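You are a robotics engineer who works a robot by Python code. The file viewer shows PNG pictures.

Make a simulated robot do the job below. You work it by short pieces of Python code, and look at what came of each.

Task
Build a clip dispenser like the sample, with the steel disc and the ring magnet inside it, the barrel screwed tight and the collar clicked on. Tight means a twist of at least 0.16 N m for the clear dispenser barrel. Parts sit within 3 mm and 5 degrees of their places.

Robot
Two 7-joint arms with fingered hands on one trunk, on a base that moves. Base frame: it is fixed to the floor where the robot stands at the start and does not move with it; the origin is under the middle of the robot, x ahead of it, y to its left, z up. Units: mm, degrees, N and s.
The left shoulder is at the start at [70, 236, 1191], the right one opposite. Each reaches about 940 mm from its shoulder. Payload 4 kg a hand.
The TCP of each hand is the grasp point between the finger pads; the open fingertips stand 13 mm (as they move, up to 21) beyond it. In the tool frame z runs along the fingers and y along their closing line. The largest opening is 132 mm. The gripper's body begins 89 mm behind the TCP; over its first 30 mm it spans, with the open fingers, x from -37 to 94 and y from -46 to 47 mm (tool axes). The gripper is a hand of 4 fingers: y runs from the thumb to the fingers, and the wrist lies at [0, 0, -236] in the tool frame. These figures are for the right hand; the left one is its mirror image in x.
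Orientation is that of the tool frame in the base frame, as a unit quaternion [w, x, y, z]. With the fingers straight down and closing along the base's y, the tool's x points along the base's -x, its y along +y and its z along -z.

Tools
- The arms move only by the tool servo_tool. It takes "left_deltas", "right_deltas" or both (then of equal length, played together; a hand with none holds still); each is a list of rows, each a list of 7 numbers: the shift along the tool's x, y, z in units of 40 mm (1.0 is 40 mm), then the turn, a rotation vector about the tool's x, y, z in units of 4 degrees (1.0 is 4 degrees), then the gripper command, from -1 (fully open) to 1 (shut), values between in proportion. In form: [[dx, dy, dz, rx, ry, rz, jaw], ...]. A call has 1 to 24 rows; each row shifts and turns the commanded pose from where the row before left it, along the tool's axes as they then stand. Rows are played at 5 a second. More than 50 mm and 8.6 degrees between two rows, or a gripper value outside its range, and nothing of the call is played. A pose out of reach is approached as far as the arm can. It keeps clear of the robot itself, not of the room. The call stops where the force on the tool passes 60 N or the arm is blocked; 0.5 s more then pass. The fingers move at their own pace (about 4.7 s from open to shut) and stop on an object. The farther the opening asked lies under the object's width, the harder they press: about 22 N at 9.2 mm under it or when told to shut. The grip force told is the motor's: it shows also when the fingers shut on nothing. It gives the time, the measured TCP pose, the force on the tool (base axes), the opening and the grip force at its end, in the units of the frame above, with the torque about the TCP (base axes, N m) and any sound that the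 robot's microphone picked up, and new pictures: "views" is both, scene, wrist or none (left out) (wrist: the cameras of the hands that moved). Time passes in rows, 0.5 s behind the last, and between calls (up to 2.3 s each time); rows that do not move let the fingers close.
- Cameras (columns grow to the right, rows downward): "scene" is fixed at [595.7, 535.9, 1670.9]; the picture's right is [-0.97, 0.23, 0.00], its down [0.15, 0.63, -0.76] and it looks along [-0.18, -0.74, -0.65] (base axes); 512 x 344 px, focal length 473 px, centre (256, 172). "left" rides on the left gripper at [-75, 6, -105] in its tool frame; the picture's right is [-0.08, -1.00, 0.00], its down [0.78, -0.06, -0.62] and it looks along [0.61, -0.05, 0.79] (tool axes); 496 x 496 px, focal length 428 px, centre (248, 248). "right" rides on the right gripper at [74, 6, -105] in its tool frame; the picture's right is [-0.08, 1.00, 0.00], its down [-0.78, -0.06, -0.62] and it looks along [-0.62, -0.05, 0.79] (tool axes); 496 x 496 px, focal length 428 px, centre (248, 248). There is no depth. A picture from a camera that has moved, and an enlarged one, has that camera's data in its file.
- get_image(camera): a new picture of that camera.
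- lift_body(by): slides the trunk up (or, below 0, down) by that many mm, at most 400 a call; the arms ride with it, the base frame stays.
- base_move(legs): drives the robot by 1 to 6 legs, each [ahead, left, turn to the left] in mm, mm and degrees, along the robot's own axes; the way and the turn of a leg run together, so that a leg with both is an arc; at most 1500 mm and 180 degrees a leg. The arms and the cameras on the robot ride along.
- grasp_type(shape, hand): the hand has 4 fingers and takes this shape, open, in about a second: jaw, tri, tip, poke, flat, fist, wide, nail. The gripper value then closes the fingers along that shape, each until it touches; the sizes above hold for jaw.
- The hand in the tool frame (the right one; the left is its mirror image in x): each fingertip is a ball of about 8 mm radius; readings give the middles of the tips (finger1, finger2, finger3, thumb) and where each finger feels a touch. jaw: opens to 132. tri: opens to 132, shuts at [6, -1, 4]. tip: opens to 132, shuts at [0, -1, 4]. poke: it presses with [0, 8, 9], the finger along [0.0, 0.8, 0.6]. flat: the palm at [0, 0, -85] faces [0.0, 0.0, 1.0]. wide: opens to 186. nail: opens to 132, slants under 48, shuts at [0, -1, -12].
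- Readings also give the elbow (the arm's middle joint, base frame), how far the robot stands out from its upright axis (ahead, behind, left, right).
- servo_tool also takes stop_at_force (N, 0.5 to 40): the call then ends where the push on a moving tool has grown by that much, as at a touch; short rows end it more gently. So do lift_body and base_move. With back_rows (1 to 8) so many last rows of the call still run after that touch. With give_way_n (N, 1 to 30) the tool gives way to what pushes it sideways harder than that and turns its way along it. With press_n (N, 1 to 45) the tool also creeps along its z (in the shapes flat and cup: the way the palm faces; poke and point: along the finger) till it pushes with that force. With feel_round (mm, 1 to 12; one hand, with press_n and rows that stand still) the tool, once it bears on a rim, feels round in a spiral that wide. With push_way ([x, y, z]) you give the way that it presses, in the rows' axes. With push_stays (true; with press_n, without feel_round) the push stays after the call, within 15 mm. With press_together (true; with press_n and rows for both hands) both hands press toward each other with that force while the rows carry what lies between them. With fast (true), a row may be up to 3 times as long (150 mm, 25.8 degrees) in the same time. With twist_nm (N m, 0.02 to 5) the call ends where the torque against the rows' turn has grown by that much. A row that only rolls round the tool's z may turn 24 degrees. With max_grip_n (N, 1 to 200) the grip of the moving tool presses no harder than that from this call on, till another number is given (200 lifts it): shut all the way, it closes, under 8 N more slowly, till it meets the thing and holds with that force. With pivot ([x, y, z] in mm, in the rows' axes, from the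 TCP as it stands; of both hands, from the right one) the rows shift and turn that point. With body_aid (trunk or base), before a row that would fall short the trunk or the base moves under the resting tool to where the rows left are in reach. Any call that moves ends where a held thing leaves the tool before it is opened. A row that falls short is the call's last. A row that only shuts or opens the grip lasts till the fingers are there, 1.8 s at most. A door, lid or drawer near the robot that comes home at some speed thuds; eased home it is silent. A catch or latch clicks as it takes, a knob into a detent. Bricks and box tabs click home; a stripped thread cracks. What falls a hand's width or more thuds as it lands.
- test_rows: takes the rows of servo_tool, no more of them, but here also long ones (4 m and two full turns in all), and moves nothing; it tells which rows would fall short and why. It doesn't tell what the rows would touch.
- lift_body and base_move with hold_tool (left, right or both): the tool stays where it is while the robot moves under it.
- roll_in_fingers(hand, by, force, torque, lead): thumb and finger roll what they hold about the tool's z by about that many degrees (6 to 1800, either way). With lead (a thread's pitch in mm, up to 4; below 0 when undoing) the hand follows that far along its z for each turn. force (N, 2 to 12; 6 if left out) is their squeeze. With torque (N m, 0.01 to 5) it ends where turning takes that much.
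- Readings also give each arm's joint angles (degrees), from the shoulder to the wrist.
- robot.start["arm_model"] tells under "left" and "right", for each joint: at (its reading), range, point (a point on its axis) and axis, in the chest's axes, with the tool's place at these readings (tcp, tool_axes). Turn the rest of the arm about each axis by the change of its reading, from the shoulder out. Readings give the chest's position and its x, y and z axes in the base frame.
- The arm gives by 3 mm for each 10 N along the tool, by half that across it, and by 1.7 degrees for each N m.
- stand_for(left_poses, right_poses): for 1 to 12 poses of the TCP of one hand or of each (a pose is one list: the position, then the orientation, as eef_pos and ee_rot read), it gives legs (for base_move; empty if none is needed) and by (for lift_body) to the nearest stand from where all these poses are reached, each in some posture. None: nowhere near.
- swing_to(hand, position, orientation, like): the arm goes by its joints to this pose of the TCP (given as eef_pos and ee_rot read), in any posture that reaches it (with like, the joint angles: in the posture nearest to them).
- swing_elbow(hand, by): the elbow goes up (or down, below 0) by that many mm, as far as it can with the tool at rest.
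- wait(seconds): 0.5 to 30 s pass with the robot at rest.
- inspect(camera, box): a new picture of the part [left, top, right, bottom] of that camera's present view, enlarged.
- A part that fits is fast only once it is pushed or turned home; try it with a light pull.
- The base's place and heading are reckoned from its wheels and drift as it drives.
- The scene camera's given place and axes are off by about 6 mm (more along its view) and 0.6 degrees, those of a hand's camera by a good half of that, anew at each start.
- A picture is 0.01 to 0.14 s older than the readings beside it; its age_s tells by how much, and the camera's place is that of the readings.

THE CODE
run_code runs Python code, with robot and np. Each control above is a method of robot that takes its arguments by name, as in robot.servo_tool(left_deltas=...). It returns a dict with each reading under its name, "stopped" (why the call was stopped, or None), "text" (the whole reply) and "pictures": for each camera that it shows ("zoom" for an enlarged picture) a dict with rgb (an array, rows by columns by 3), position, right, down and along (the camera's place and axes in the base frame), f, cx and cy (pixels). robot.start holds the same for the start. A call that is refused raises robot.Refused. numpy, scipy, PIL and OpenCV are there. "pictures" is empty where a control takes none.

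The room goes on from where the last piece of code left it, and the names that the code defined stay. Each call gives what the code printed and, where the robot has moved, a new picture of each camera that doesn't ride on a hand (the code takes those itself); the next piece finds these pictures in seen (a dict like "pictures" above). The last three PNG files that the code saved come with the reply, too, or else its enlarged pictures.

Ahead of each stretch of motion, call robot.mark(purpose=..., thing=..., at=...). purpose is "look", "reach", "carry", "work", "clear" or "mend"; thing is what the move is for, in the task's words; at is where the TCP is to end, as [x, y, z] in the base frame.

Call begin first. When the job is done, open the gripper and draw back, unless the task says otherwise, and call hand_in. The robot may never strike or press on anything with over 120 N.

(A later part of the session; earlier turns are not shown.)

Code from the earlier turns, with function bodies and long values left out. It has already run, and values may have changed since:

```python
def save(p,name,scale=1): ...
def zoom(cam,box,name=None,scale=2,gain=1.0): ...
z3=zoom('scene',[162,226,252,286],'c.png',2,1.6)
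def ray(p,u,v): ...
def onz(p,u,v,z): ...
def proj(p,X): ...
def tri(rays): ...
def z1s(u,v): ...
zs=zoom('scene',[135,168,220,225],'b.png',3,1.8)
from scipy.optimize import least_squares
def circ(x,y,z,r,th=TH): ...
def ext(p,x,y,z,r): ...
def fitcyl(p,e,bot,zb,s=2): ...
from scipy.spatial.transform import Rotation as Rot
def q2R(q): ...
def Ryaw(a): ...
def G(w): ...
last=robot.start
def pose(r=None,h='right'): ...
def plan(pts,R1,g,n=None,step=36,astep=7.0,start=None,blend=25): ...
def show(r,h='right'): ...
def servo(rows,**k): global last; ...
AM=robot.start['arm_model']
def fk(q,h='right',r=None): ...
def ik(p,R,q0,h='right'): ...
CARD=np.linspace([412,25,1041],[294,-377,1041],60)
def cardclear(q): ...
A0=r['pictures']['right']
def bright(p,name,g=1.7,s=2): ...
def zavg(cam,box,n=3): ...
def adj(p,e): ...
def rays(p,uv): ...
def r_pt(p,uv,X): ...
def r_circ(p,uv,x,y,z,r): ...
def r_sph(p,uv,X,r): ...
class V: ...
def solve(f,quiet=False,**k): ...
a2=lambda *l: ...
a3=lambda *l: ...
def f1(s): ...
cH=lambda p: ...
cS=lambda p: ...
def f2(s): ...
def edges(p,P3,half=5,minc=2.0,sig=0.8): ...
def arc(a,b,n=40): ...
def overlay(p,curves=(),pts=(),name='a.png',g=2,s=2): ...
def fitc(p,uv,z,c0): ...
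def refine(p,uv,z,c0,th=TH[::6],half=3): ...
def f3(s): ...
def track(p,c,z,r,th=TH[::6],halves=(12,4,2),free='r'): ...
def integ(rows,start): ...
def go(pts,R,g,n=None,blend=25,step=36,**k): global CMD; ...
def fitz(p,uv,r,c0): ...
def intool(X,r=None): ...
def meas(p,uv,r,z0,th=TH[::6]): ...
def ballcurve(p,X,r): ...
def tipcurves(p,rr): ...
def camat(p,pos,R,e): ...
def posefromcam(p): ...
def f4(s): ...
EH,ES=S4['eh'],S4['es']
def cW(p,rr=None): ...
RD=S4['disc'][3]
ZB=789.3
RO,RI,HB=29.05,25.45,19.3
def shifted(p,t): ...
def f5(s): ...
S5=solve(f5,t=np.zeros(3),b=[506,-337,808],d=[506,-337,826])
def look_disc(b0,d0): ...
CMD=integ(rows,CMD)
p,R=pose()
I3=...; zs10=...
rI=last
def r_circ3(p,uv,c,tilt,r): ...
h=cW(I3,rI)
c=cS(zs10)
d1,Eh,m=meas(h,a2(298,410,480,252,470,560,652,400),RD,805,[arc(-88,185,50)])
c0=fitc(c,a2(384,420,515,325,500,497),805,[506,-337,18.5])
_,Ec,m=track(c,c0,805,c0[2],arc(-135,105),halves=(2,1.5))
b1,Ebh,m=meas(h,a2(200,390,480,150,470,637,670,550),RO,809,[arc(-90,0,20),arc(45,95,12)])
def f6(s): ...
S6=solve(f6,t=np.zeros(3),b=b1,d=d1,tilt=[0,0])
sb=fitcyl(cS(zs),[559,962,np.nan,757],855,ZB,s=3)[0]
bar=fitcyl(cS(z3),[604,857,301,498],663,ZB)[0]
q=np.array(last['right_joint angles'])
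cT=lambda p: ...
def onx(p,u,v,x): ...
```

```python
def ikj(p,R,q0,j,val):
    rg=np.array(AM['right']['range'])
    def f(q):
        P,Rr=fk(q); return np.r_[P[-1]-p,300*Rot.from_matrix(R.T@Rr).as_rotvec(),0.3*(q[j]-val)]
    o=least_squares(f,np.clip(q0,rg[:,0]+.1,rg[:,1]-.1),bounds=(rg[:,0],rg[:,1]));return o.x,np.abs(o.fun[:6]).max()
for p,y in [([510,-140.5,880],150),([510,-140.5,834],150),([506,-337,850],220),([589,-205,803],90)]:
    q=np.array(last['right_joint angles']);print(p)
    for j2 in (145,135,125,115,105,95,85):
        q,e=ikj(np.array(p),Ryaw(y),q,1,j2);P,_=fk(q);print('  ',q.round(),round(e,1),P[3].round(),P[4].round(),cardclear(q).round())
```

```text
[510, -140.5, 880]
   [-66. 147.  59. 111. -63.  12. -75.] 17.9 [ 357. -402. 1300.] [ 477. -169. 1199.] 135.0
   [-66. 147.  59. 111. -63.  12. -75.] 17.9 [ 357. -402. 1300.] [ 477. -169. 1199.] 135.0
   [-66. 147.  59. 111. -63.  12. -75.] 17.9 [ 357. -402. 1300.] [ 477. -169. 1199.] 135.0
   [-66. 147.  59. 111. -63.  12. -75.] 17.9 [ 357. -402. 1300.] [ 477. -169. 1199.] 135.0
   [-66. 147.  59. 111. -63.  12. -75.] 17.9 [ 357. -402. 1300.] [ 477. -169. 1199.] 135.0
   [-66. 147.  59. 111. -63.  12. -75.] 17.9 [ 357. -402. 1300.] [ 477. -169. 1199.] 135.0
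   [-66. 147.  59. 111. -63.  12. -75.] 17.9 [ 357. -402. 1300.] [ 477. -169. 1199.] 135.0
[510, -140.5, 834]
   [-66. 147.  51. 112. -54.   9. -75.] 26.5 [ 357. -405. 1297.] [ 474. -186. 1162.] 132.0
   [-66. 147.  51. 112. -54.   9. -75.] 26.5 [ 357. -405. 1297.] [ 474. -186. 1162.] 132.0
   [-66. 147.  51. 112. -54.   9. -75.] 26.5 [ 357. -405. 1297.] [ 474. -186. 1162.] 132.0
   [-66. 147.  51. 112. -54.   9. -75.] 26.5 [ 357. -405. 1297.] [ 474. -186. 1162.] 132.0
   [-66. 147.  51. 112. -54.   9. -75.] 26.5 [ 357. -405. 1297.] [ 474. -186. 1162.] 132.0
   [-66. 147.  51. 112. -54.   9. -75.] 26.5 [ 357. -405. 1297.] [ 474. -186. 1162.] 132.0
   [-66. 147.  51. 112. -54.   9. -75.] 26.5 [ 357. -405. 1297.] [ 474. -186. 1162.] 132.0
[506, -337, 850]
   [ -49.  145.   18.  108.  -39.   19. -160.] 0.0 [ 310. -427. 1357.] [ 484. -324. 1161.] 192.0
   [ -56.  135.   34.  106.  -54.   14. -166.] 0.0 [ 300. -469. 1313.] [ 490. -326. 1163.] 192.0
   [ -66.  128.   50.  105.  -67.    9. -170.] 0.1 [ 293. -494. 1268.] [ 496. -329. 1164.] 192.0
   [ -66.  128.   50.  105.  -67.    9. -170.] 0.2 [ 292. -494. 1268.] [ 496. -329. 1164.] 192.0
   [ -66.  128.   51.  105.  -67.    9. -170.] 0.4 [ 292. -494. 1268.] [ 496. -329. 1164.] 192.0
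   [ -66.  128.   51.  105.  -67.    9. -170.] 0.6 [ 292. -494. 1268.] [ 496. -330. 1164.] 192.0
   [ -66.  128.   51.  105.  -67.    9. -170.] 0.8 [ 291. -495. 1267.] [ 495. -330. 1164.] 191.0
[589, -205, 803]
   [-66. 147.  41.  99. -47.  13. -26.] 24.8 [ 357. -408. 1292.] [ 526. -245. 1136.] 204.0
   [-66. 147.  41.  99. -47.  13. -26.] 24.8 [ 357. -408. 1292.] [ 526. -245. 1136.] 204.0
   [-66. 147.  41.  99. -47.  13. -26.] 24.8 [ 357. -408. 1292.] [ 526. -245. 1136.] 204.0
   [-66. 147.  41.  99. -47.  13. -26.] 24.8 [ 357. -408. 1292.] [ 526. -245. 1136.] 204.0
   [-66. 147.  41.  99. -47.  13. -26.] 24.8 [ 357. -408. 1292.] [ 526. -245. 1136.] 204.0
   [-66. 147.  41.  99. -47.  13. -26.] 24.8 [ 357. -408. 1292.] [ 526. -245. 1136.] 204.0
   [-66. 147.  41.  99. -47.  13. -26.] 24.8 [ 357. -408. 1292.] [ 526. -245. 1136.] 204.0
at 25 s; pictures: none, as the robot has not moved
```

```python
rg=np.array(AM['right']['range']);rng=np.random.default_rng(0)
def ikall(p,R,N=25):
    out=[]
    for i in range(N):
        q0=rng.uniform(rg[:,0],rg[:,1])
        def f(q):
            P,Rr=fk(q); return np.r_[P[-1]-p,300*Rot.from_matrix(R.T@Rr).as_rotvec()]
        o=least_squares(f,q0,bounds=(rg[:,0],rg[:,1]),max_nfev=40)
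        if np.abs(o.fun).max()<.5: out.append(o.x)
    return sorted(out,key=lambda q:q[0])
for q in ikall(np.array([510,-140.5,834]),Ryaw(150),40): print(q.round(),fk(q)[0][3].round(),cardclear(q).round())
def margin(p,R,dz,q0):
    p=np.array(p,float)-[0,0,dz]
    def f(q):
        P,Rr=fk(q); m=np.minimum(q-rg[:,0],rg[:,1]-q)[:6]
        return np.r_[P[-1]-p,300*Rot.from_matrix(R.T@Rr).as_rotvec(),2*np.exp(-m/8)]
    o=least_squares(f,q0,bounds=(rg[:,0],rg[:,1]),max_nfev=60);return o.x.round(),round(np.abs(o.fun[:6]).max(),1)
q0=np.array(last['right_joint angles'])
for dz in (100,-40,-80,-120,-160):
    print(dz,[margin(p,Ryaw(y),dz,q0) for p,y in [([510,-140.5,834],150),([589,-205,803],90),([596,-279,800],90)]])
```

```text
[ 88.  31. -95. 100. -84.  -2. -81.] [ 383. -390. 1179.] 141.0
[ 89.  31. -97. 100. -83.  -2. -81.] [ 384. -390. 1184.] 141.0
[ 90.  31. -97. 100. -83.  -2. -81.] [ 384. -390. 1185.] 141.0
[ 90.  31. -97. 100. -83.  -1. -81.] [ 384. -389. 1186.] 141.0
[  97.   30. -108.  102.  -75.    3.  -79.] [ 385. -383. 1220.] 141.0
100 [(array([-66., 147.,  36., 114., -37.,   2., -77.]), np.float64(52.3)), (array([-66., 147.,  29., 103., -30.,   7., -25.]), np.float64(69.2)), (array([-66., 147.,  22.,  98., -27.,  11., -29.]), np.float64(59.0))]
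-40 [(array([-66., 147.,  58., 111., -62.,  12., -74.]), np.float64(18.9)), (array([-66., 147.,  47.,  97., -54.,  15., -28.]), np.float64(17.9)), (array([-66., 147.,  41.,  89., -54.,  20., -36.]), np.float64(6.5))]
-80 [(array([-66., 147.,  65., 109., -70.,  14., -75.]), np.float64(12.9)), (array([-66., 147.,  54.,  95., -63.,  17., -30.]), np.float64(12.5)), (array([-66., 147.,  48.,  86., -63.,  22., -39.]), np.float64(0.1))]
-120 [(array([-66., 147.,  72., 108., -77.,  17., -76.]), np.float64(9.1)), (array([-66., 147.,  61.,  92., -71.,  19., -32.]), np.float64(8.7)), (array([-63., 146.,  51.,  86., -68.,  24., -41.]), np.float64(0.1))]
-160 [(array([-66., 147.,  78., 106., -84.,  20., -78.]), np.float64(8.5)), (array([-66., 147.,  67.,  90., -79.,  20., -35.]), np.float64(6.7)), (array([-60., 146.,  54.,  85., -74.,  26., -43.]), np.float64(0.1))]
at 25 s; pictures: none, as the robot has not moved
```

```python
T=[([510,-140.5,834],150),([510,-140.5,880],150),([589,-205,802],90),([596,-279,790],90),([506,-337,845],90),([506,-337,900],90)]
for dx,dy,dt in [(0,100,0),(0,140,0),(0,180,0),(30,140,0),(0,0,15),(-50,100,0)]:
    print((dx,dy,dt))
    for p,y in T:
        pp=Rot.from_euler('z',-dt,degrees=True).apply(np.array(p)-[dx,dy,0]);q,e=margin(pp,Ryaw(y-dt),0,q0)
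        P=Rot.from_euler('z',dt,degrees=True).apply(fk(q)[0])+[dx,dy,0];A=np.vstack([np.linspace(P[i],P[i+1],20) for i in range(2,7)])
        print('    ',q,e,np.linalg.norm(A[:,None]-CARD[None],axis=2).min().round())
l1=robot.get_image(camera='left')['pictures']['left'];bright(l1,'a.png',2.2)
bright(robot.get_image(camera='scene')['pictures']['scene'],'b.png',2.2)
```

```text
(0, 100, 0)
     [-64. 145.  42. 107. -54.  12. -83.] 0.1 140.0
     [-60. 143.  47. 109. -61.  15. -84.] 0.0 137.0
     [-66. 147.  33.  90. -45.  19. -35.] 8.3 198.0
     [-66. 147.  23.  83. -38.  25. -40.] 4.9 201.0
     [-51. 130.  21.  99. -50.  19. -49.] 0.0 191.0
     [-45. 128.  25. 100. -60.  21. -52.] 0.0 190.0
(0, 140, 0)
     [-61. 142.  37. 107. -52.  13. -88.] 0.0 138.0
     [-57. 139.  42. 108. -59.  16. -89.] 0.0 142.0
     [-66. 147.  29.  86. -43.  23. -38.] 2.6 194.0
     [-66. 147.  18.  79. -34.  29. -42.] 2.4 196.0
     [-50. 129.  17.  95. -49.  21. -55.] 0.0 190.0
     [-43. 127.  21.  95. -59.  23. -58.] 0.0 196.0
(0, 180, 0)
     [-58. 139.  32. 106. -50.  14. -93.] 0.0 139.0
     [-54. 136.  37. 107. -58.  17. -94.] 0.0 140.0
     [-66. 146.  25.  82. -42.  25. -42.] 0.1 190.0
     [-66. 147.  12.  75. -28.  33. -43.] 1.8 190.0
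     [-49. 128.  14.  90. -48.  24. -60.] 0.0 190.0
     [-43. 126.  18.  90. -59.  25. -64.] 0.0 193.0
(30, 140, 0)
     [-58. 139.  36. 113. -52.  10. -85.] 0.0 143.0
     [-54. 137.  41. 115. -59.  13. -86.] 0.0 141.0
     [-64. 144.  29.  92. -44.  19. -37.] 0.1 206.0
     [-64. 143.  20.  85. -37.  24. -43.] 0.1 208.0
     [-45. 124.  15. 101. -52.  17. -55.] 0.0 188.0
     [-37. 124.  16. 102. -59.  21. -56.] 0.0 192.0
(0, 0, 15)
     [-58. 139.  36. 118. -52.   7. -67.] 0.0 143.0
     [-54. 136.  41. 120. -59.  11. -67.] 0.0 141.0
     [-60. 140.  26. 102. -44.  14. -21.] 0.0 215.0
     [-57. 135.  17.  98. -39.  16. -29.] 0.0 216.0
     [-30. 118.   4. 117. -54.   9. -37.] 0.0 191.0
     [-20. 121.   1. 119. -57.  16. -36.] 0.0 190.0
(-50, 100, 0)
     [-66. 147.  44.  98. -54.  15. -88.] 6.3 133.0
     [-64. 147.  49.  96. -62.  19. -90.] 0.1 142.0
     [-66. 147.  33.  85. -43.  21. -37.] 26.2 179.0
     [-66. 147.  24.  79. -36.  26. -41.] 24.7 180.0
     [-57. 137.  24.  88. -48.  25. -50.] 0.0 190.0
     [-53. 134.  30.  88. -59.  26. -54.] 0.0 192.0
at 25 s; pictures: a.png, b.png
```

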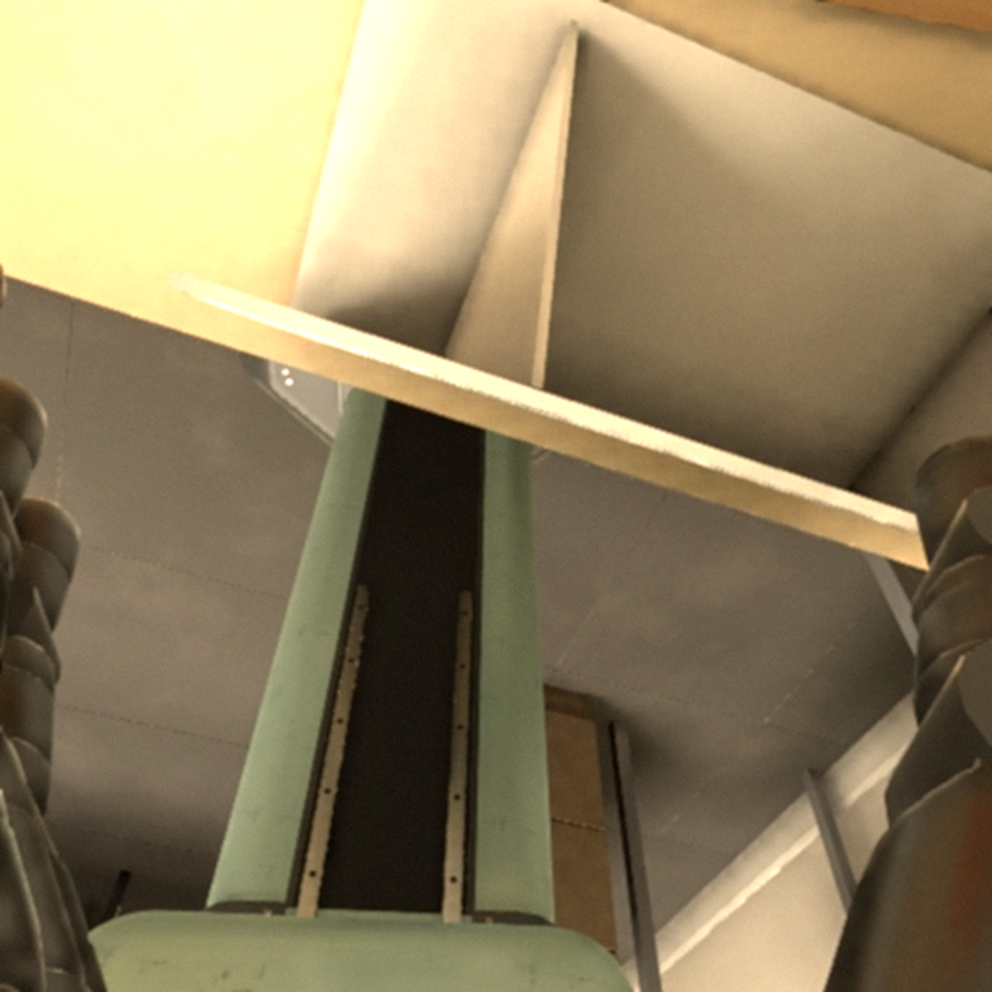

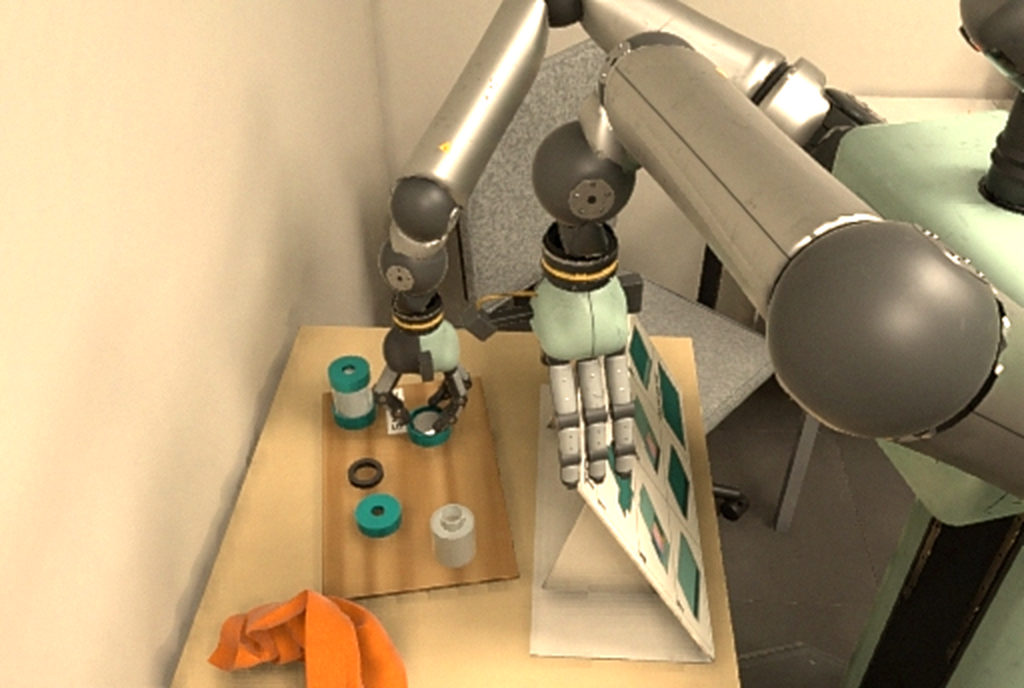

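```python
robot.mark(purpose='reach',thing='clear dispenser barrel',at=[510,-140.5,835])
pre=Rot.from_euler('z',-16,degrees=True).apply([510-1.6,-140.5,880])+[1.6,0,0]
rows=plan([CMD[0]+[0,0,8]],None,G(68),n=1,start=CMD);mid=integ(rows,CMD)
rows+=plan([[500,-328,862],pre],Ryaw(134),G(68),start=mid,n=9,blend=30)
t=robot.test_rows(right_deltas=rows)['text'];print(t)
if t.startswith('every'):
    r=servo(rows);CMD=integ(rows,CMD)
    last=robot.base_move(legs=[[0,0,16]]);show(last);print(last['robot x, y, heading'],last['left_eef_pos'])
    rJ=last;J0=robot.get_image(camera='right')['pictures']['right'];bright(J0,'a.png',2)
    zs11=zavg('scene',[175,195,285,290]);overlay(cS(zs11),tipcurves(cS(zs11),last),[],'b.png',2)
```

```text
every row is in reach
right fingertips at the last pose, as now bent (base frame): [[458.0, -301.0, 875.0], [431.0, -295.0, 875.0], [427.0, -267.0, 875.0], [471.0, -256.0, 877.0]]
t 27.1 stopped None | pos [ 451.3 -274.8  880.6] yaw 134.2 z axis [-0.0011, 0.0026, -1.0]
   right_wrist_force [-0.5, 0.2, 0.9]
   right_wrist_torque [0.0, 0.0, 0.01]
   right_grip_width 67.3
   right_finger_force 0.2
   right_shape jaw
   right_fingertips [[22.6, 42.1, 5.5], [-1.1, 42.4, 4.8], [-23.2, 42.5, 5.0], [-0.5, -43.3, 3.3]]
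   right_joint angles [-47.8, 138.6, 32.5, 122.3, -52.3, 12.5, -64.8]
   right_elbow [289.3, -452.4, 1351.9]
   right joints allow a turn about the tool's z of [240.0, -110.0]
t 28.6 stopped None | pos [ 508.9 -144.   880.1] yaw 149.9 z axis [-0.0014, 0.0025, -1.0]
   right_wrist_force [0.7, 0.8, 0.2]
   right_wrist_torque [-0.01, -0.01, -0.01]
   right_grip_width 67.3
   right_finger_force 0.1
   right_shape jaw
   right_fingertips [[22.6, 42.1, 5.5], [-1.1, 42.4, 4.8], [-23.2, 42.5, 5.0], [-0.5, -43.3, 3.3]]
   right_joint angles [-47.8, 138.6, 32.5, 122.2, -52.3, 12.6, -64.7]
   right_elbow [401.6, -359.2, 1353.8]
[0.7, -2.5, 15.6] [404.6, 74.4, 1088.4]
at 29 s; pictures: scene, a.png, b.png
```

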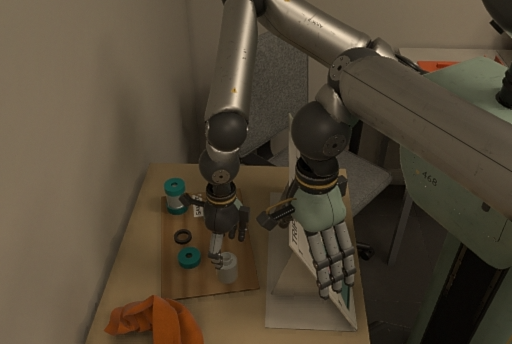

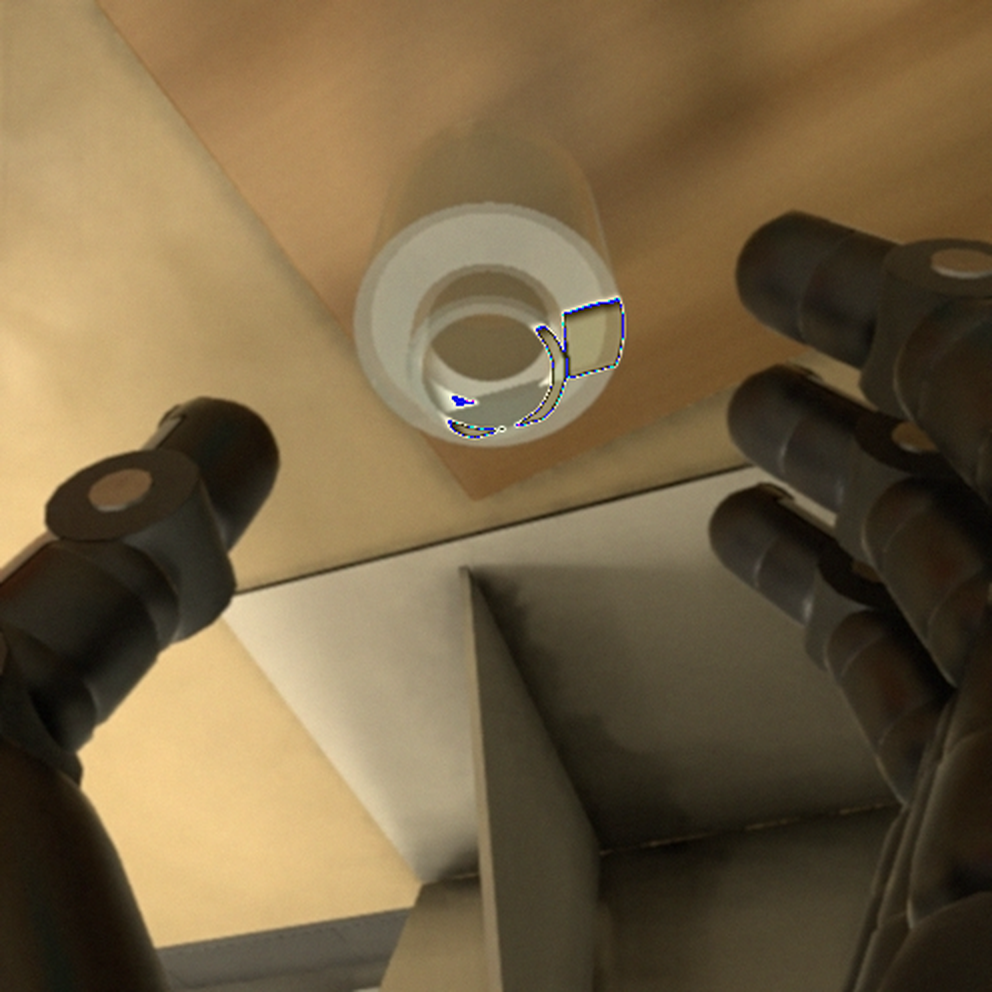

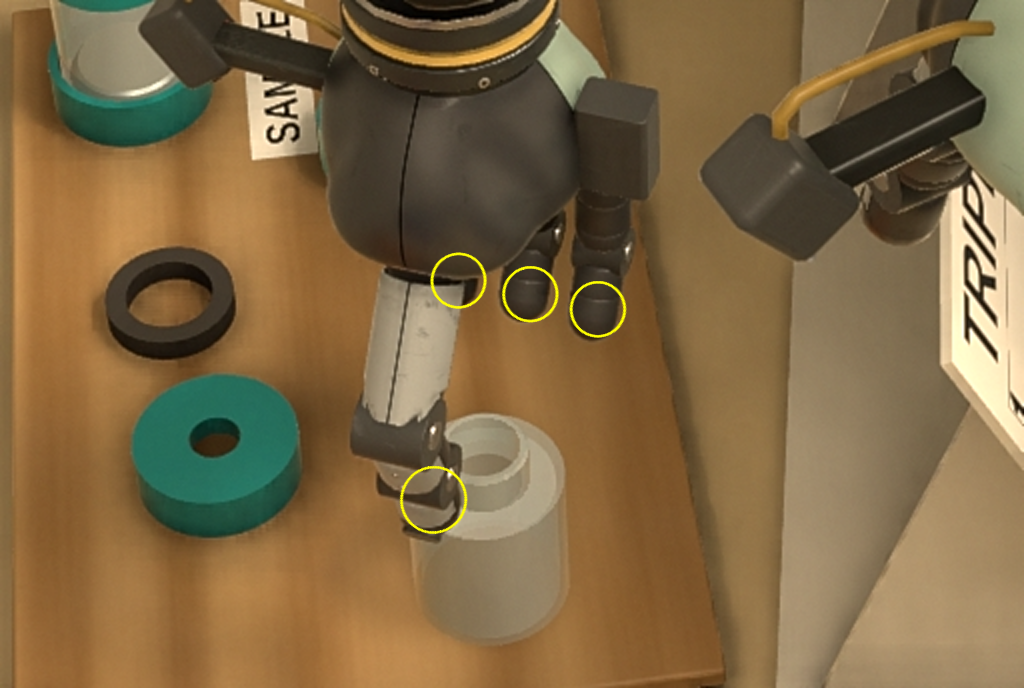

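```python
def bright(p,name,g=1.7,s=2):
    q=dict(p);q['rgb']=np.clip(np.asarray(p['rgb'],np.float32)*g,0,255).astype(np.uint8);save(q,name,s)
J1=zavg('right',[155,55,335,235])
c=fitc(cW(J0),a2(355,320,625,325,490,202,490,447),ZB+52,[510,-140,25]);print(c)
d,E,m=track(cW(J1),c,ZB+52,c[2],halves=(3,2));print(d,m,intool(d))
print(posefromcam(J1)[0])
overlay(cW(J1),[circ(d[0],d[1],ZB,d[3]),circ(d[0],d[1],ZB+65,13.9),circ(d[0],d[1],ZB+52,13.9)],[E],'a.png',1.8)
CMD=list(pose());RB=d[3]
rows=plan([[d[0],d[1],858],[d[0],d[1],835]],Ryaw(150),G(64),start=CMD,n=6,blend=10)
t=robot.test_rows(right_deltas=rows)['text'];print(t)
if t.startswith('every') and np.hypot(d[0]-510,d[1]+141)<5:
    r=servo(rows);CMD=integ(rows,CMD)
    K0=zavg('right',[100,80,420,400]);overlay(cW(K0),[circ(d[0],d[1],ZB,d[3]),circ(d[0],d[1],ZB+52,d[3])],[],'b.png',1.8)
```

```text
[ 508.68 -142.25   24.9 ]
[ 508.81 -142.01  841.3    24.79] 0.019 [-0.98 -1.63 38.8 ]
[ 509.94 -143.07  878.97]
every row is in reach
right fingertips at the last pose, as now bent (base frame): [[508.0, -188.0, 830.0], [488.0, -178.0, 829.0], [469.0, -166.0, 829.0], [531.0, -103.0, 831.0]]
t 30.2 stopped None | pos [ 508.7 -141.9  834.7] yaw 149.9 z axis [-0.0019, 0.0005, -1.0]
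   right_wrist_force [-0.5, -0.1, 0.6]
   right_wrist_torque [0.02, 0.0, 0.02]
   right_grip_width 63.4
   right_finger_force 0.2
   right_shape jaw
   right_fingertips [[23.8, 39.8, 5.1], [-0.1, 39.9, 5.8], [-23.1, 40.0, 4.5], [-0.4, -40.4, 2.6]]
   right_joint angles [-54.3, 140.1, 31.3, 120.2, -48.4, 7.7, -65.1]
   right_elbow [420.0, -343.4, 1333.1]
   right joints allow a turn about the tool's z of [240.0, -110.0]
at 30 s; pictures: scene, a.png, b.png
```

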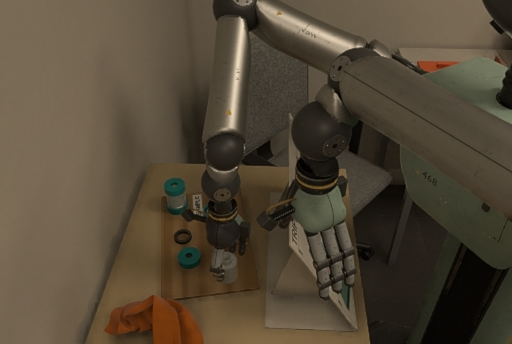

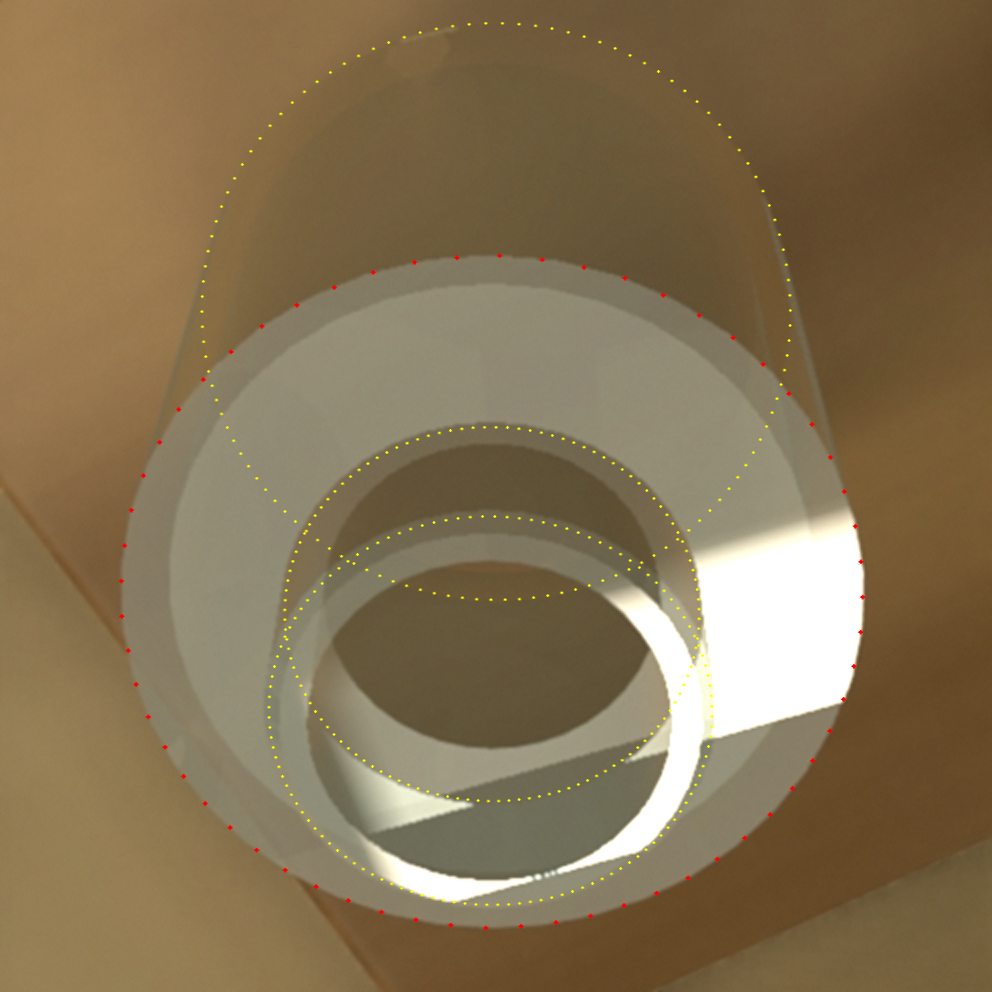

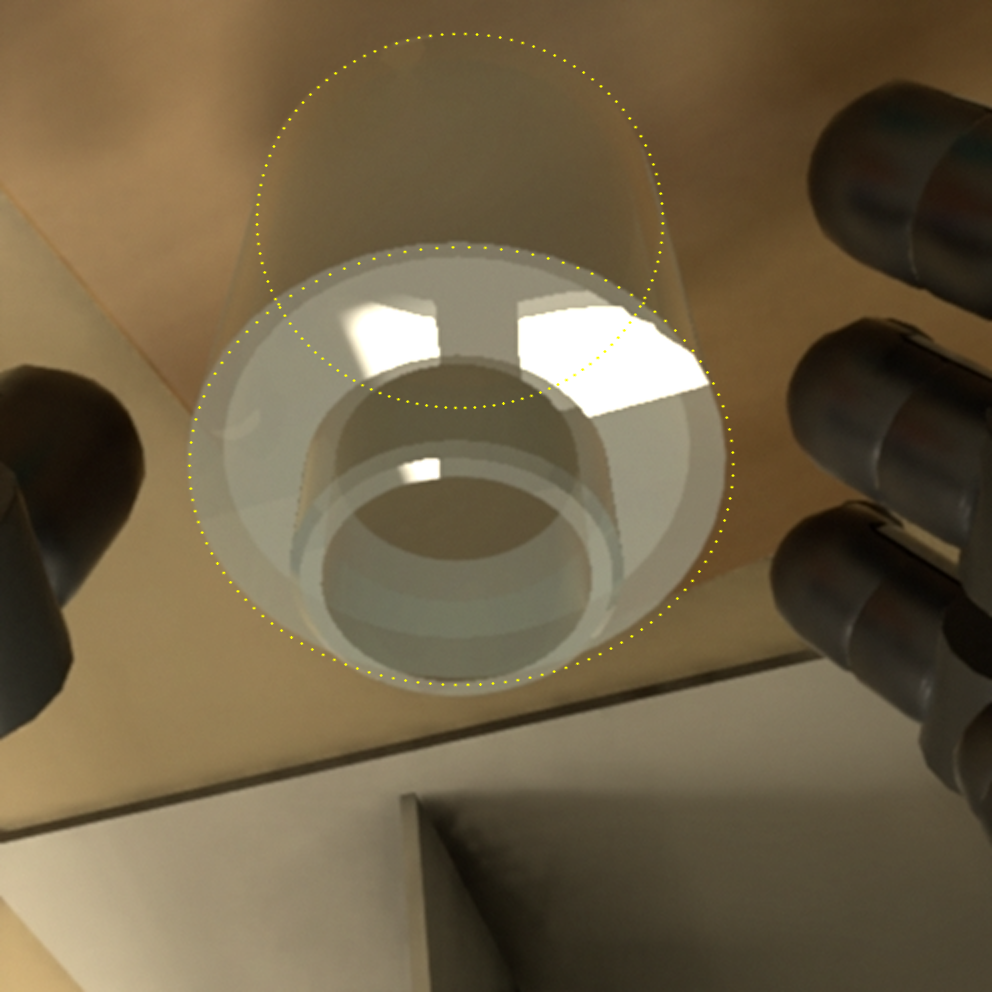

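```python
r=servo([[0,0,0,0,0,0,1.0]]);rK=r
K1=zavg('right',[100,80,420,400])
def barrel_in_hand(p,c0=(0,0,-6),name='a.png',halves=(10,4,2)):
    t=cT(p);d,E,m=track(t,c0,c0[2],RB,[arc(-75,20,25),arc(-150,-110,10),arc(110,150,6)],halves=halves,free='z')
    print('shoulder in tool',d,m,len(E));overlay(t,[circ(d[0],d[1],d[2]+52,RB),circ(d[0],d[1],d[2]-13,11.4),circ(d[0],d[1],d[2],RB)],[E],name,1.8);return d
dK=barrel_in_hand(K1)
zs12=zavg('scene',[198,245,258,285]);bright(zs12,'b.png',2)
```

```text
t 32.4 stopped None | pos [ 508.5 -141.7  834.8] yaw 149.9 z axis [-0.0014, 0.0025, -1.0]
   left_mean force [-0.14, 0.07, 0.11]
   right_wrist_force [0.8, 0.7, 0.2]
   right_mean force [0.0, -0.03, 0.05]
   right_wrist_torque [0.0, 0.01, 0.04]
   right_grip_width 37.7
   right_finger_force 15.6
   right_shape jaw
   right_fingertips [[23.0, 20.0, 4.4], [-0.1, 29.7, 5.2], [-22.8, 19.1, 5.2], [-0.3, -31.3, 3.2]]
   right_touch [[20.3, 15.9, 4.8], [-1.4, 24.6, 5.4], [-18.1, 15.1, 4.5], [1.0, -24.4, 3.9]]
   right_joint angles [-54.3, 140.0, 31.3, 120.2, -48.4, 7.6, -65.0]
   right_elbow [421.5, -347.5, 1331.7]
   right joints allow a turn about the tool's z of [240.0, -110.0]
shoulder in tool [ 0.51  0.1  -5.64 24.79] 0.049 40
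at 32 s; pictures: scene, a.png, b.png
```

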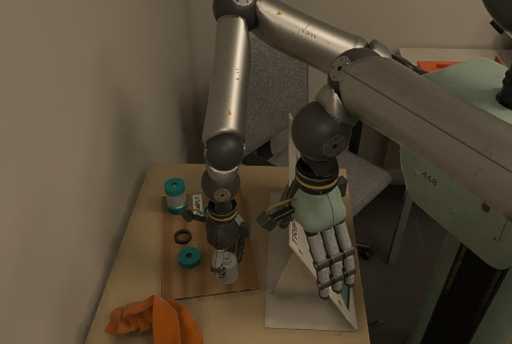

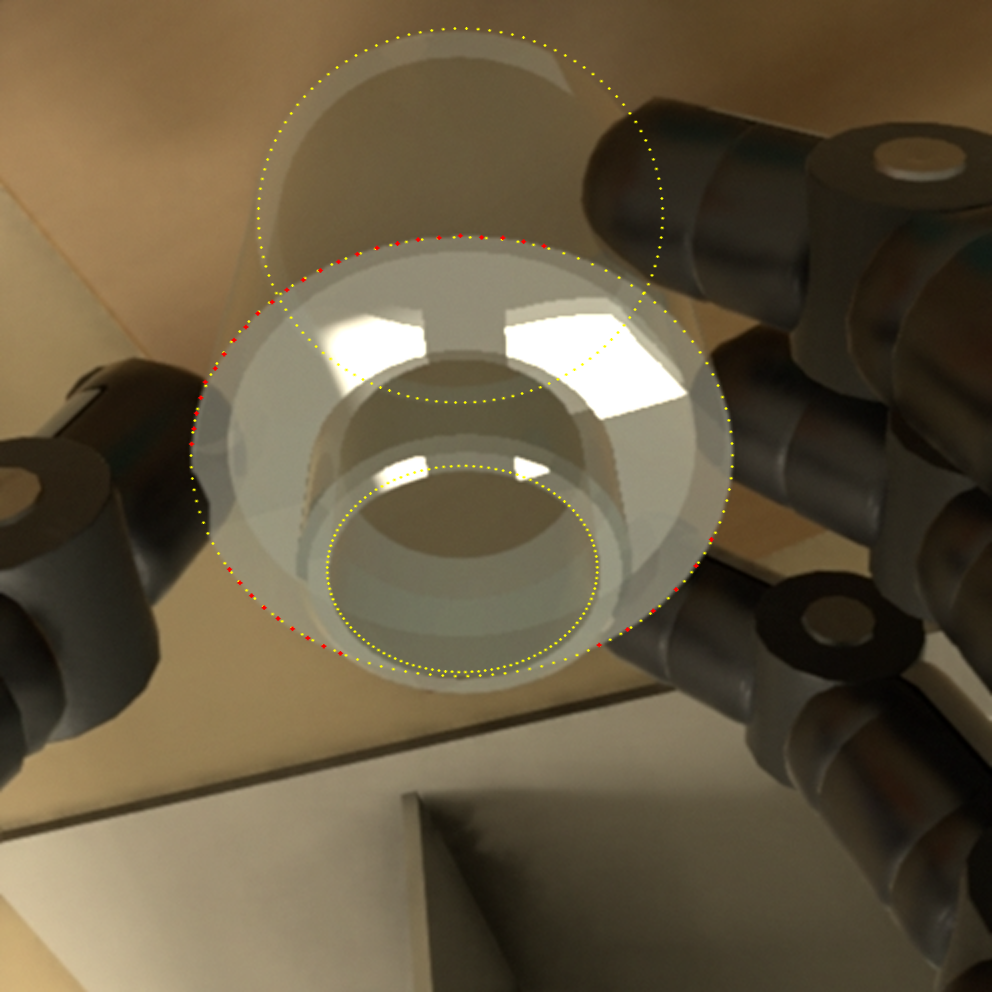

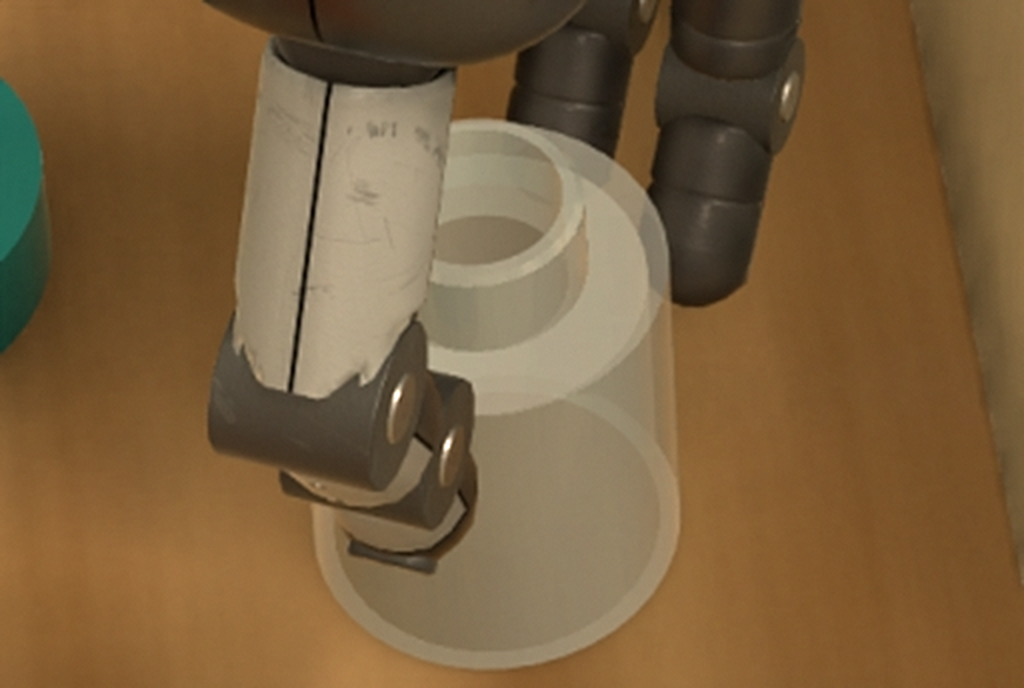

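```python
robot.mark(purpose='carry',thing='clear dispenser barrel',at=[505,-338,850])
tgt=np.array([505.3,-338.3,0])-Ryaw(212)@np.array([.5,.1,0])
rows=plan([[508.7,-145,874],[tgt[0],tgt[1],874],[tgt[0],tgt[1],860]],Ryaw(212),1.0,start=CMD,n=15,blend=22)
t=robot.test_rows(right_deltas=rows)['text'];print(t)
if t.startswith('every'):
    r=servo(rows);CMD=integ(rows,CMD);rL=r
    L1=zavg('right',[100,40,420,360]);dL=barrel_in_hand(L1,dK)
    L2=zavg('right',[150,45,350,245]);bright(L2,'b.png',2.5)
    zs13=zavg('scene',[184,180,244,226]);bright(zs13,'c.png',2)
```

```text
every row is in reach
right fingertips at the last pose, as now bent (base frame): [[536.0, -342.0, 855.0], [521.0, -362.0, 855.0], [496.0, -365.0, 855.0], [489.0, -311.0, 857.0]]
t 35.9 stopped None | pos [ 505.4 -336.5  859.8] yaw -148.2 z axis [-0.0008, -0.0044, -1.0]
   right_wrist_force [0.5, 0.0, -0.8]
   right_wrist_torque [0.0, -0.01, 0.02]
   right_grip_width 37.3
   right_finger_force 15.3
   right_shape jaw
   right_fingertips [[23.0, 20.0, 4.4], [-0.1, 29.7, 5.2], [-22.8, 19.1, 5.2], [-0.3, -31.3, 3.2]]
   right_touch [[19.8, 14.8, 5.2], [-0.6, 24.0, 4.6], [-18.6, 15.4, 4.0], [1.8, -23.9, 2.9]]
   right_joint angles [-24.1, 119.5, -1.3, 118.9, -53.2, 10.5, -157.4]
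   right_elbow [311.8, -471.1, 1334.1]
   right joints allow a turn about the tool's z of [330.0, -20.0]
shoulder in tool [ 0.25 -0.15 -5.24 24.79] 0.042 39
at 36 s; pictures: scene, a.png, b.png, c.png
```

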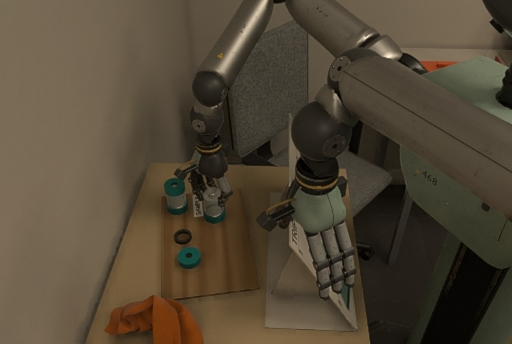

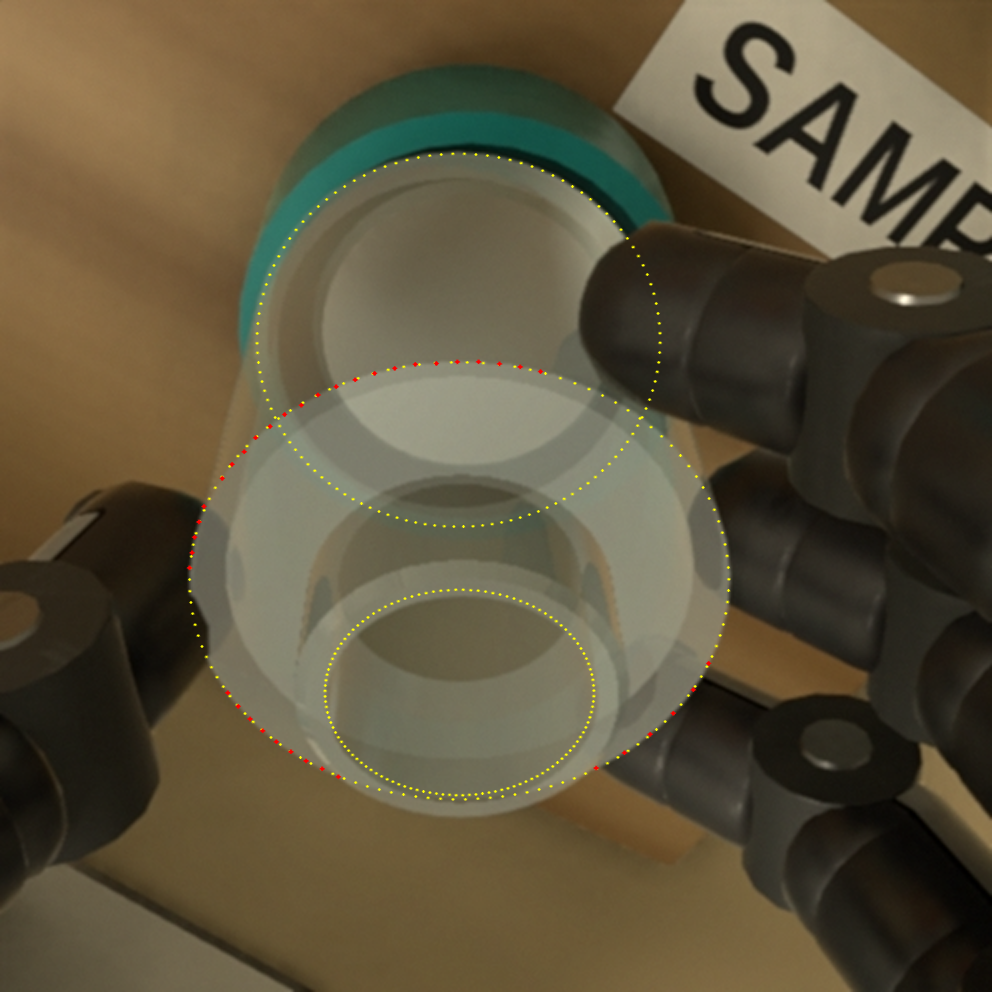

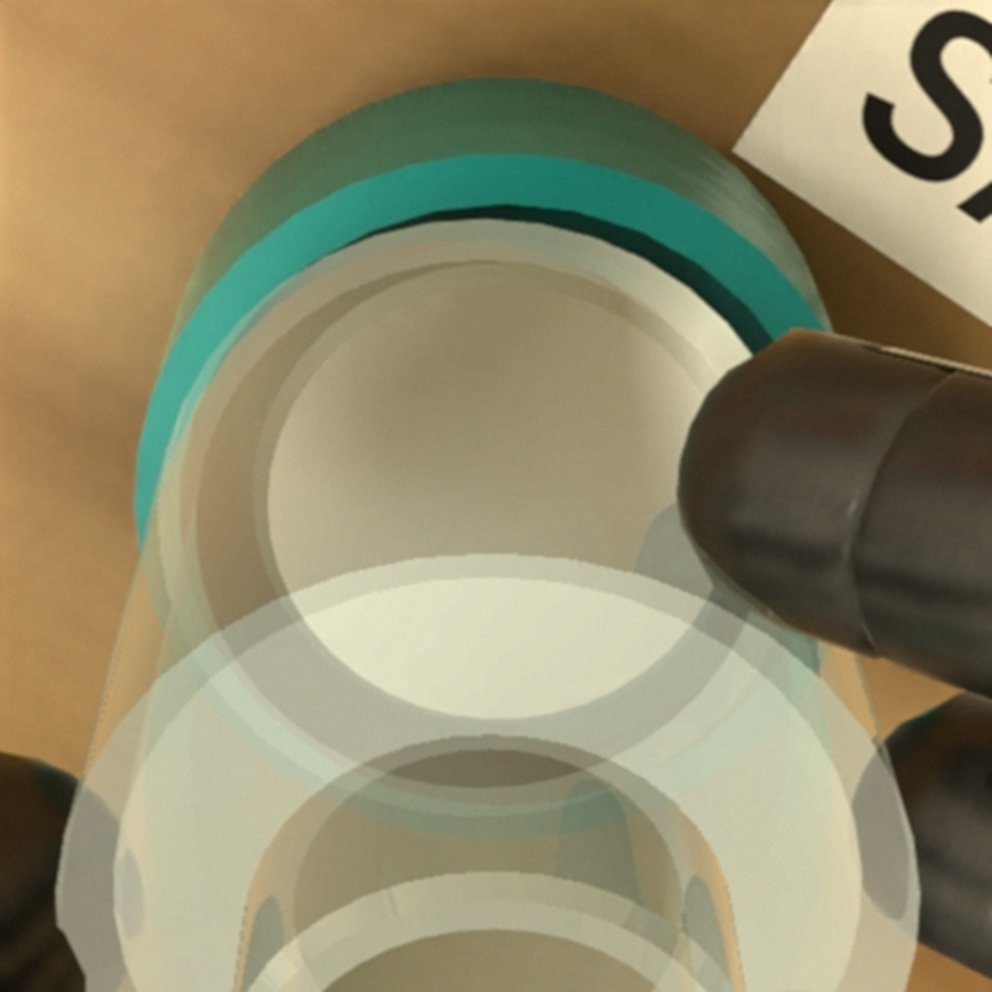

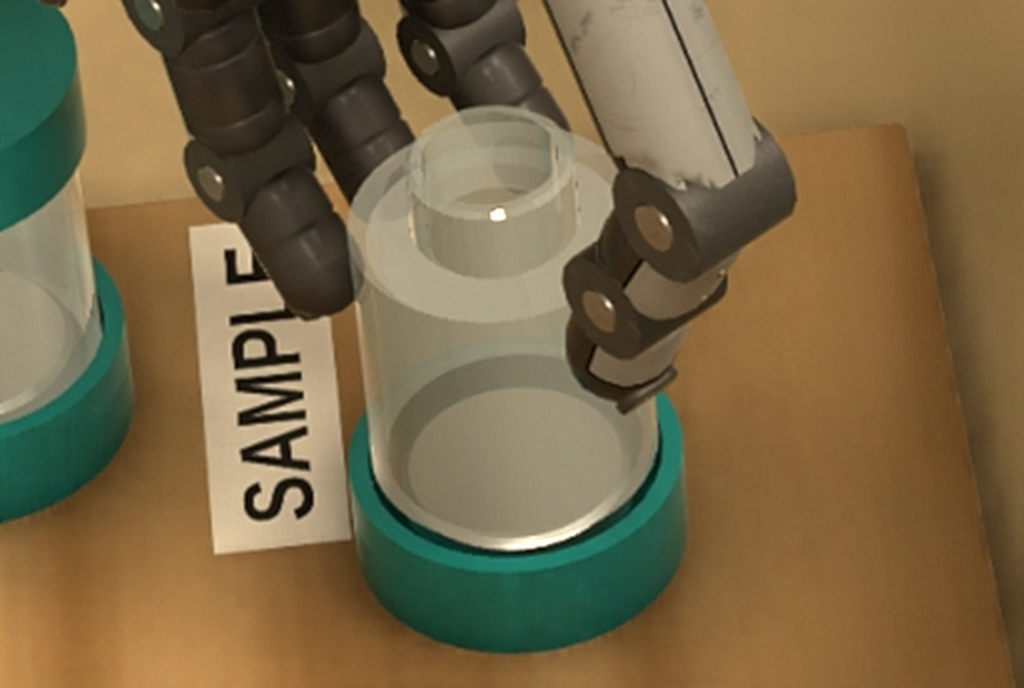

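```python
h=cW(L2)
b=fitz(h,a2(135,500,510,154,200,305,700,205,800,305),RO,[505,-338,809]);print(b)
bb,Eb,m=track(h,b,b[2],RO,arc(-25,125),halves=(3,2),free='z');print('rim',bb,m)
b2,Eb2,m=track(h,fitc(h,Eb,808.8,[505,-338,29]),808.8,RO,arc(-25,125),halves=(3,2),free=None);print('rim fixed z',b2,m)
p,R=pose();X=p+R@[dL[0],dL[1],dL[2]+52];print('barrel bottom predicted',X)
d,E,m=track(h,X,X[2],RB,arc(-15,100),halves=(3,2),free=None);print('barrel bottom',d,m)
dd,Ed,m=meas(h,a2(268,500,495,718,330,650,680,630),RD,807,arc(120,280));print('disc',dd,m)
overlay(h,[],[Eb2,E,Ed],'a.png')
c=cS(zs13)
print('scene base',fitc(c,a2(349,465,684,440,520,572,400,537),808.6,[506,-337,29]),'barrel',fitc(c,a2(369,445,659,440,520,550,420,522,620,505),X[2],[506,-337,25]))
```

```text
[ 504.34 -338.26  805.67]
rim [ 504.96 -338.22  807.67   29.05] 0.027
rim fixed z [ 505.26 -338.15  808.8    29.05] 0.046
barrel bottom predicted [ 505.49 -336.44  813.03]
barrel bottom [ 505.49 -336.11  813.03   24.79] 0.021
disc [ 505.32 -337.87  806.1 ] 0.014
scene base [ 506.01 -337.74   28.94] barrel [ 506.42 -336.35   24.99]
at 36 s; pictures: a.png
```

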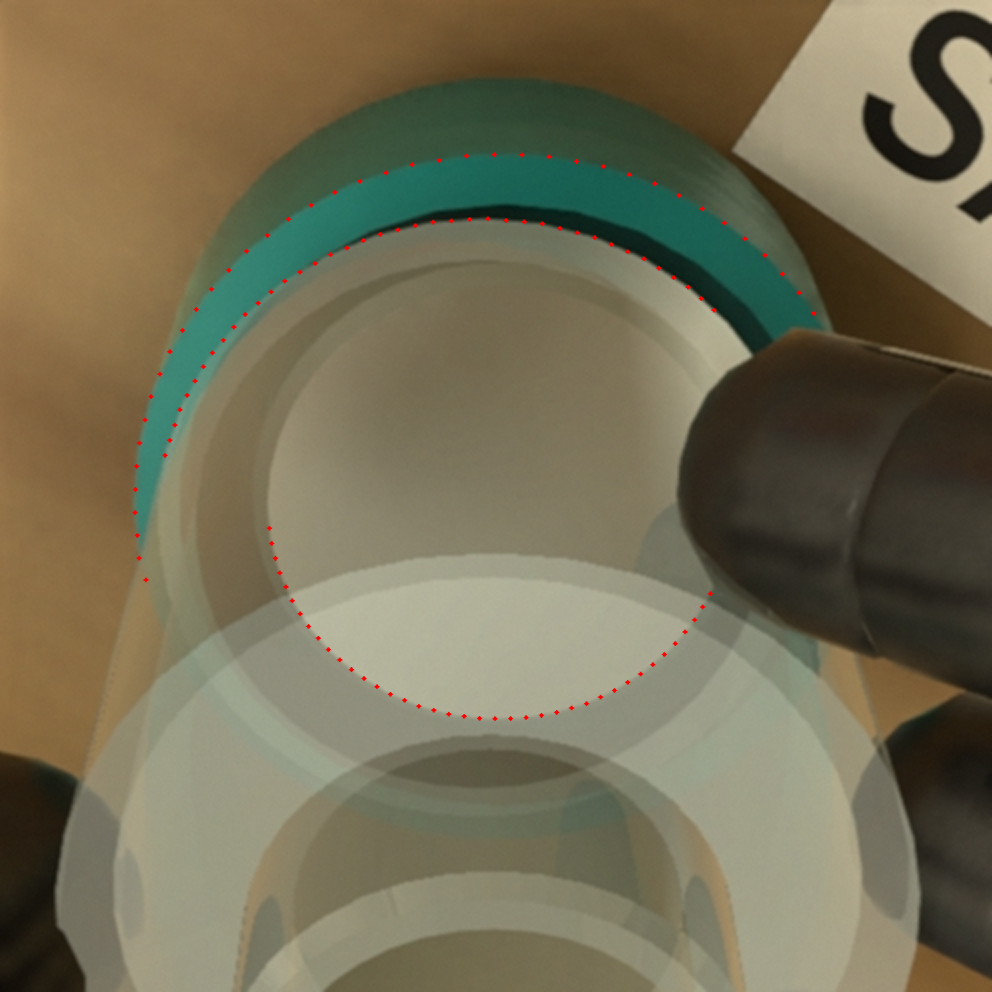

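```python
P=CMD[0]+[-.35,-1.7,0]
rows=plan([P+[0,0,-1.5]],None,1.0,n=1,start=CMD);mid=integ(rows,CMD)
rows+=plan([P+[0,0,-14]],None,1.0,n=10,start=mid)
r=servo(rows,stop_at_force=3);CMD=[np.r_[P[:2],pose()[0][2]],CMD[1]]
def look_barrel():
    global M1,M2
    M1=zavg('right',[100,40,420,360]);d=barrel_in_hand(M1,dL)
    M2=zavg('scene',[184,180,244,226]);bright(M2,'c.png',2);return d
dM=look_barrel()
M3=zavg('right',[150,45,350,245]);bright(M3,'b.png',2.5)
```

```text
t 38.0 stopped stopped in row 8 (right hand): the force on the tool changed by as much as was asked; the commanded pose now lies on the row's line, as far along as the tool got | pos [ 504.5 -338.6  853.3] yaw -148.2 z axis [-0.0008, -0.0044, -1.0]
   right_wrist_force [-0.5, -0.1, 1.7]
   right_wrist_torque [-0.01, -0.02, -0.01]
   right_grip_width 37.2
   right_finger_force 18.6
   right_shape jaw
   right_fingertips [[23.0, 20.0, 4.4], [-0.1, 29.7, 5.2], [-22.9, 17.9, 5.6], [-0.3, -31.3, 3.2]]
   right_touch [[19.9, 15.5, 5.2], [-0.7, 24.2, 5.3], [-17.5, 14.7, 5.7], [1.5, -23.9, 2.6]]
   right_joint angles [-25.4, 119.1, -1.4, 118.4, -52.4, 9.7, -157.8]
   right_elbow [312.3, -471.6, 1331.7]
   right joints allow a turn about the tool's z of [330.0, -20.0]
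   stopped in row 8 (right hand) the force on the tool changed by as much as was asked; the commanded pose now lies on the row's line, as far along as the tool got
shoulder in tool [ 0.21 -0.35 -5.38 24.79] 0.042 40
at 38 s; pictures: scene, a.png, c.png, b.png
```

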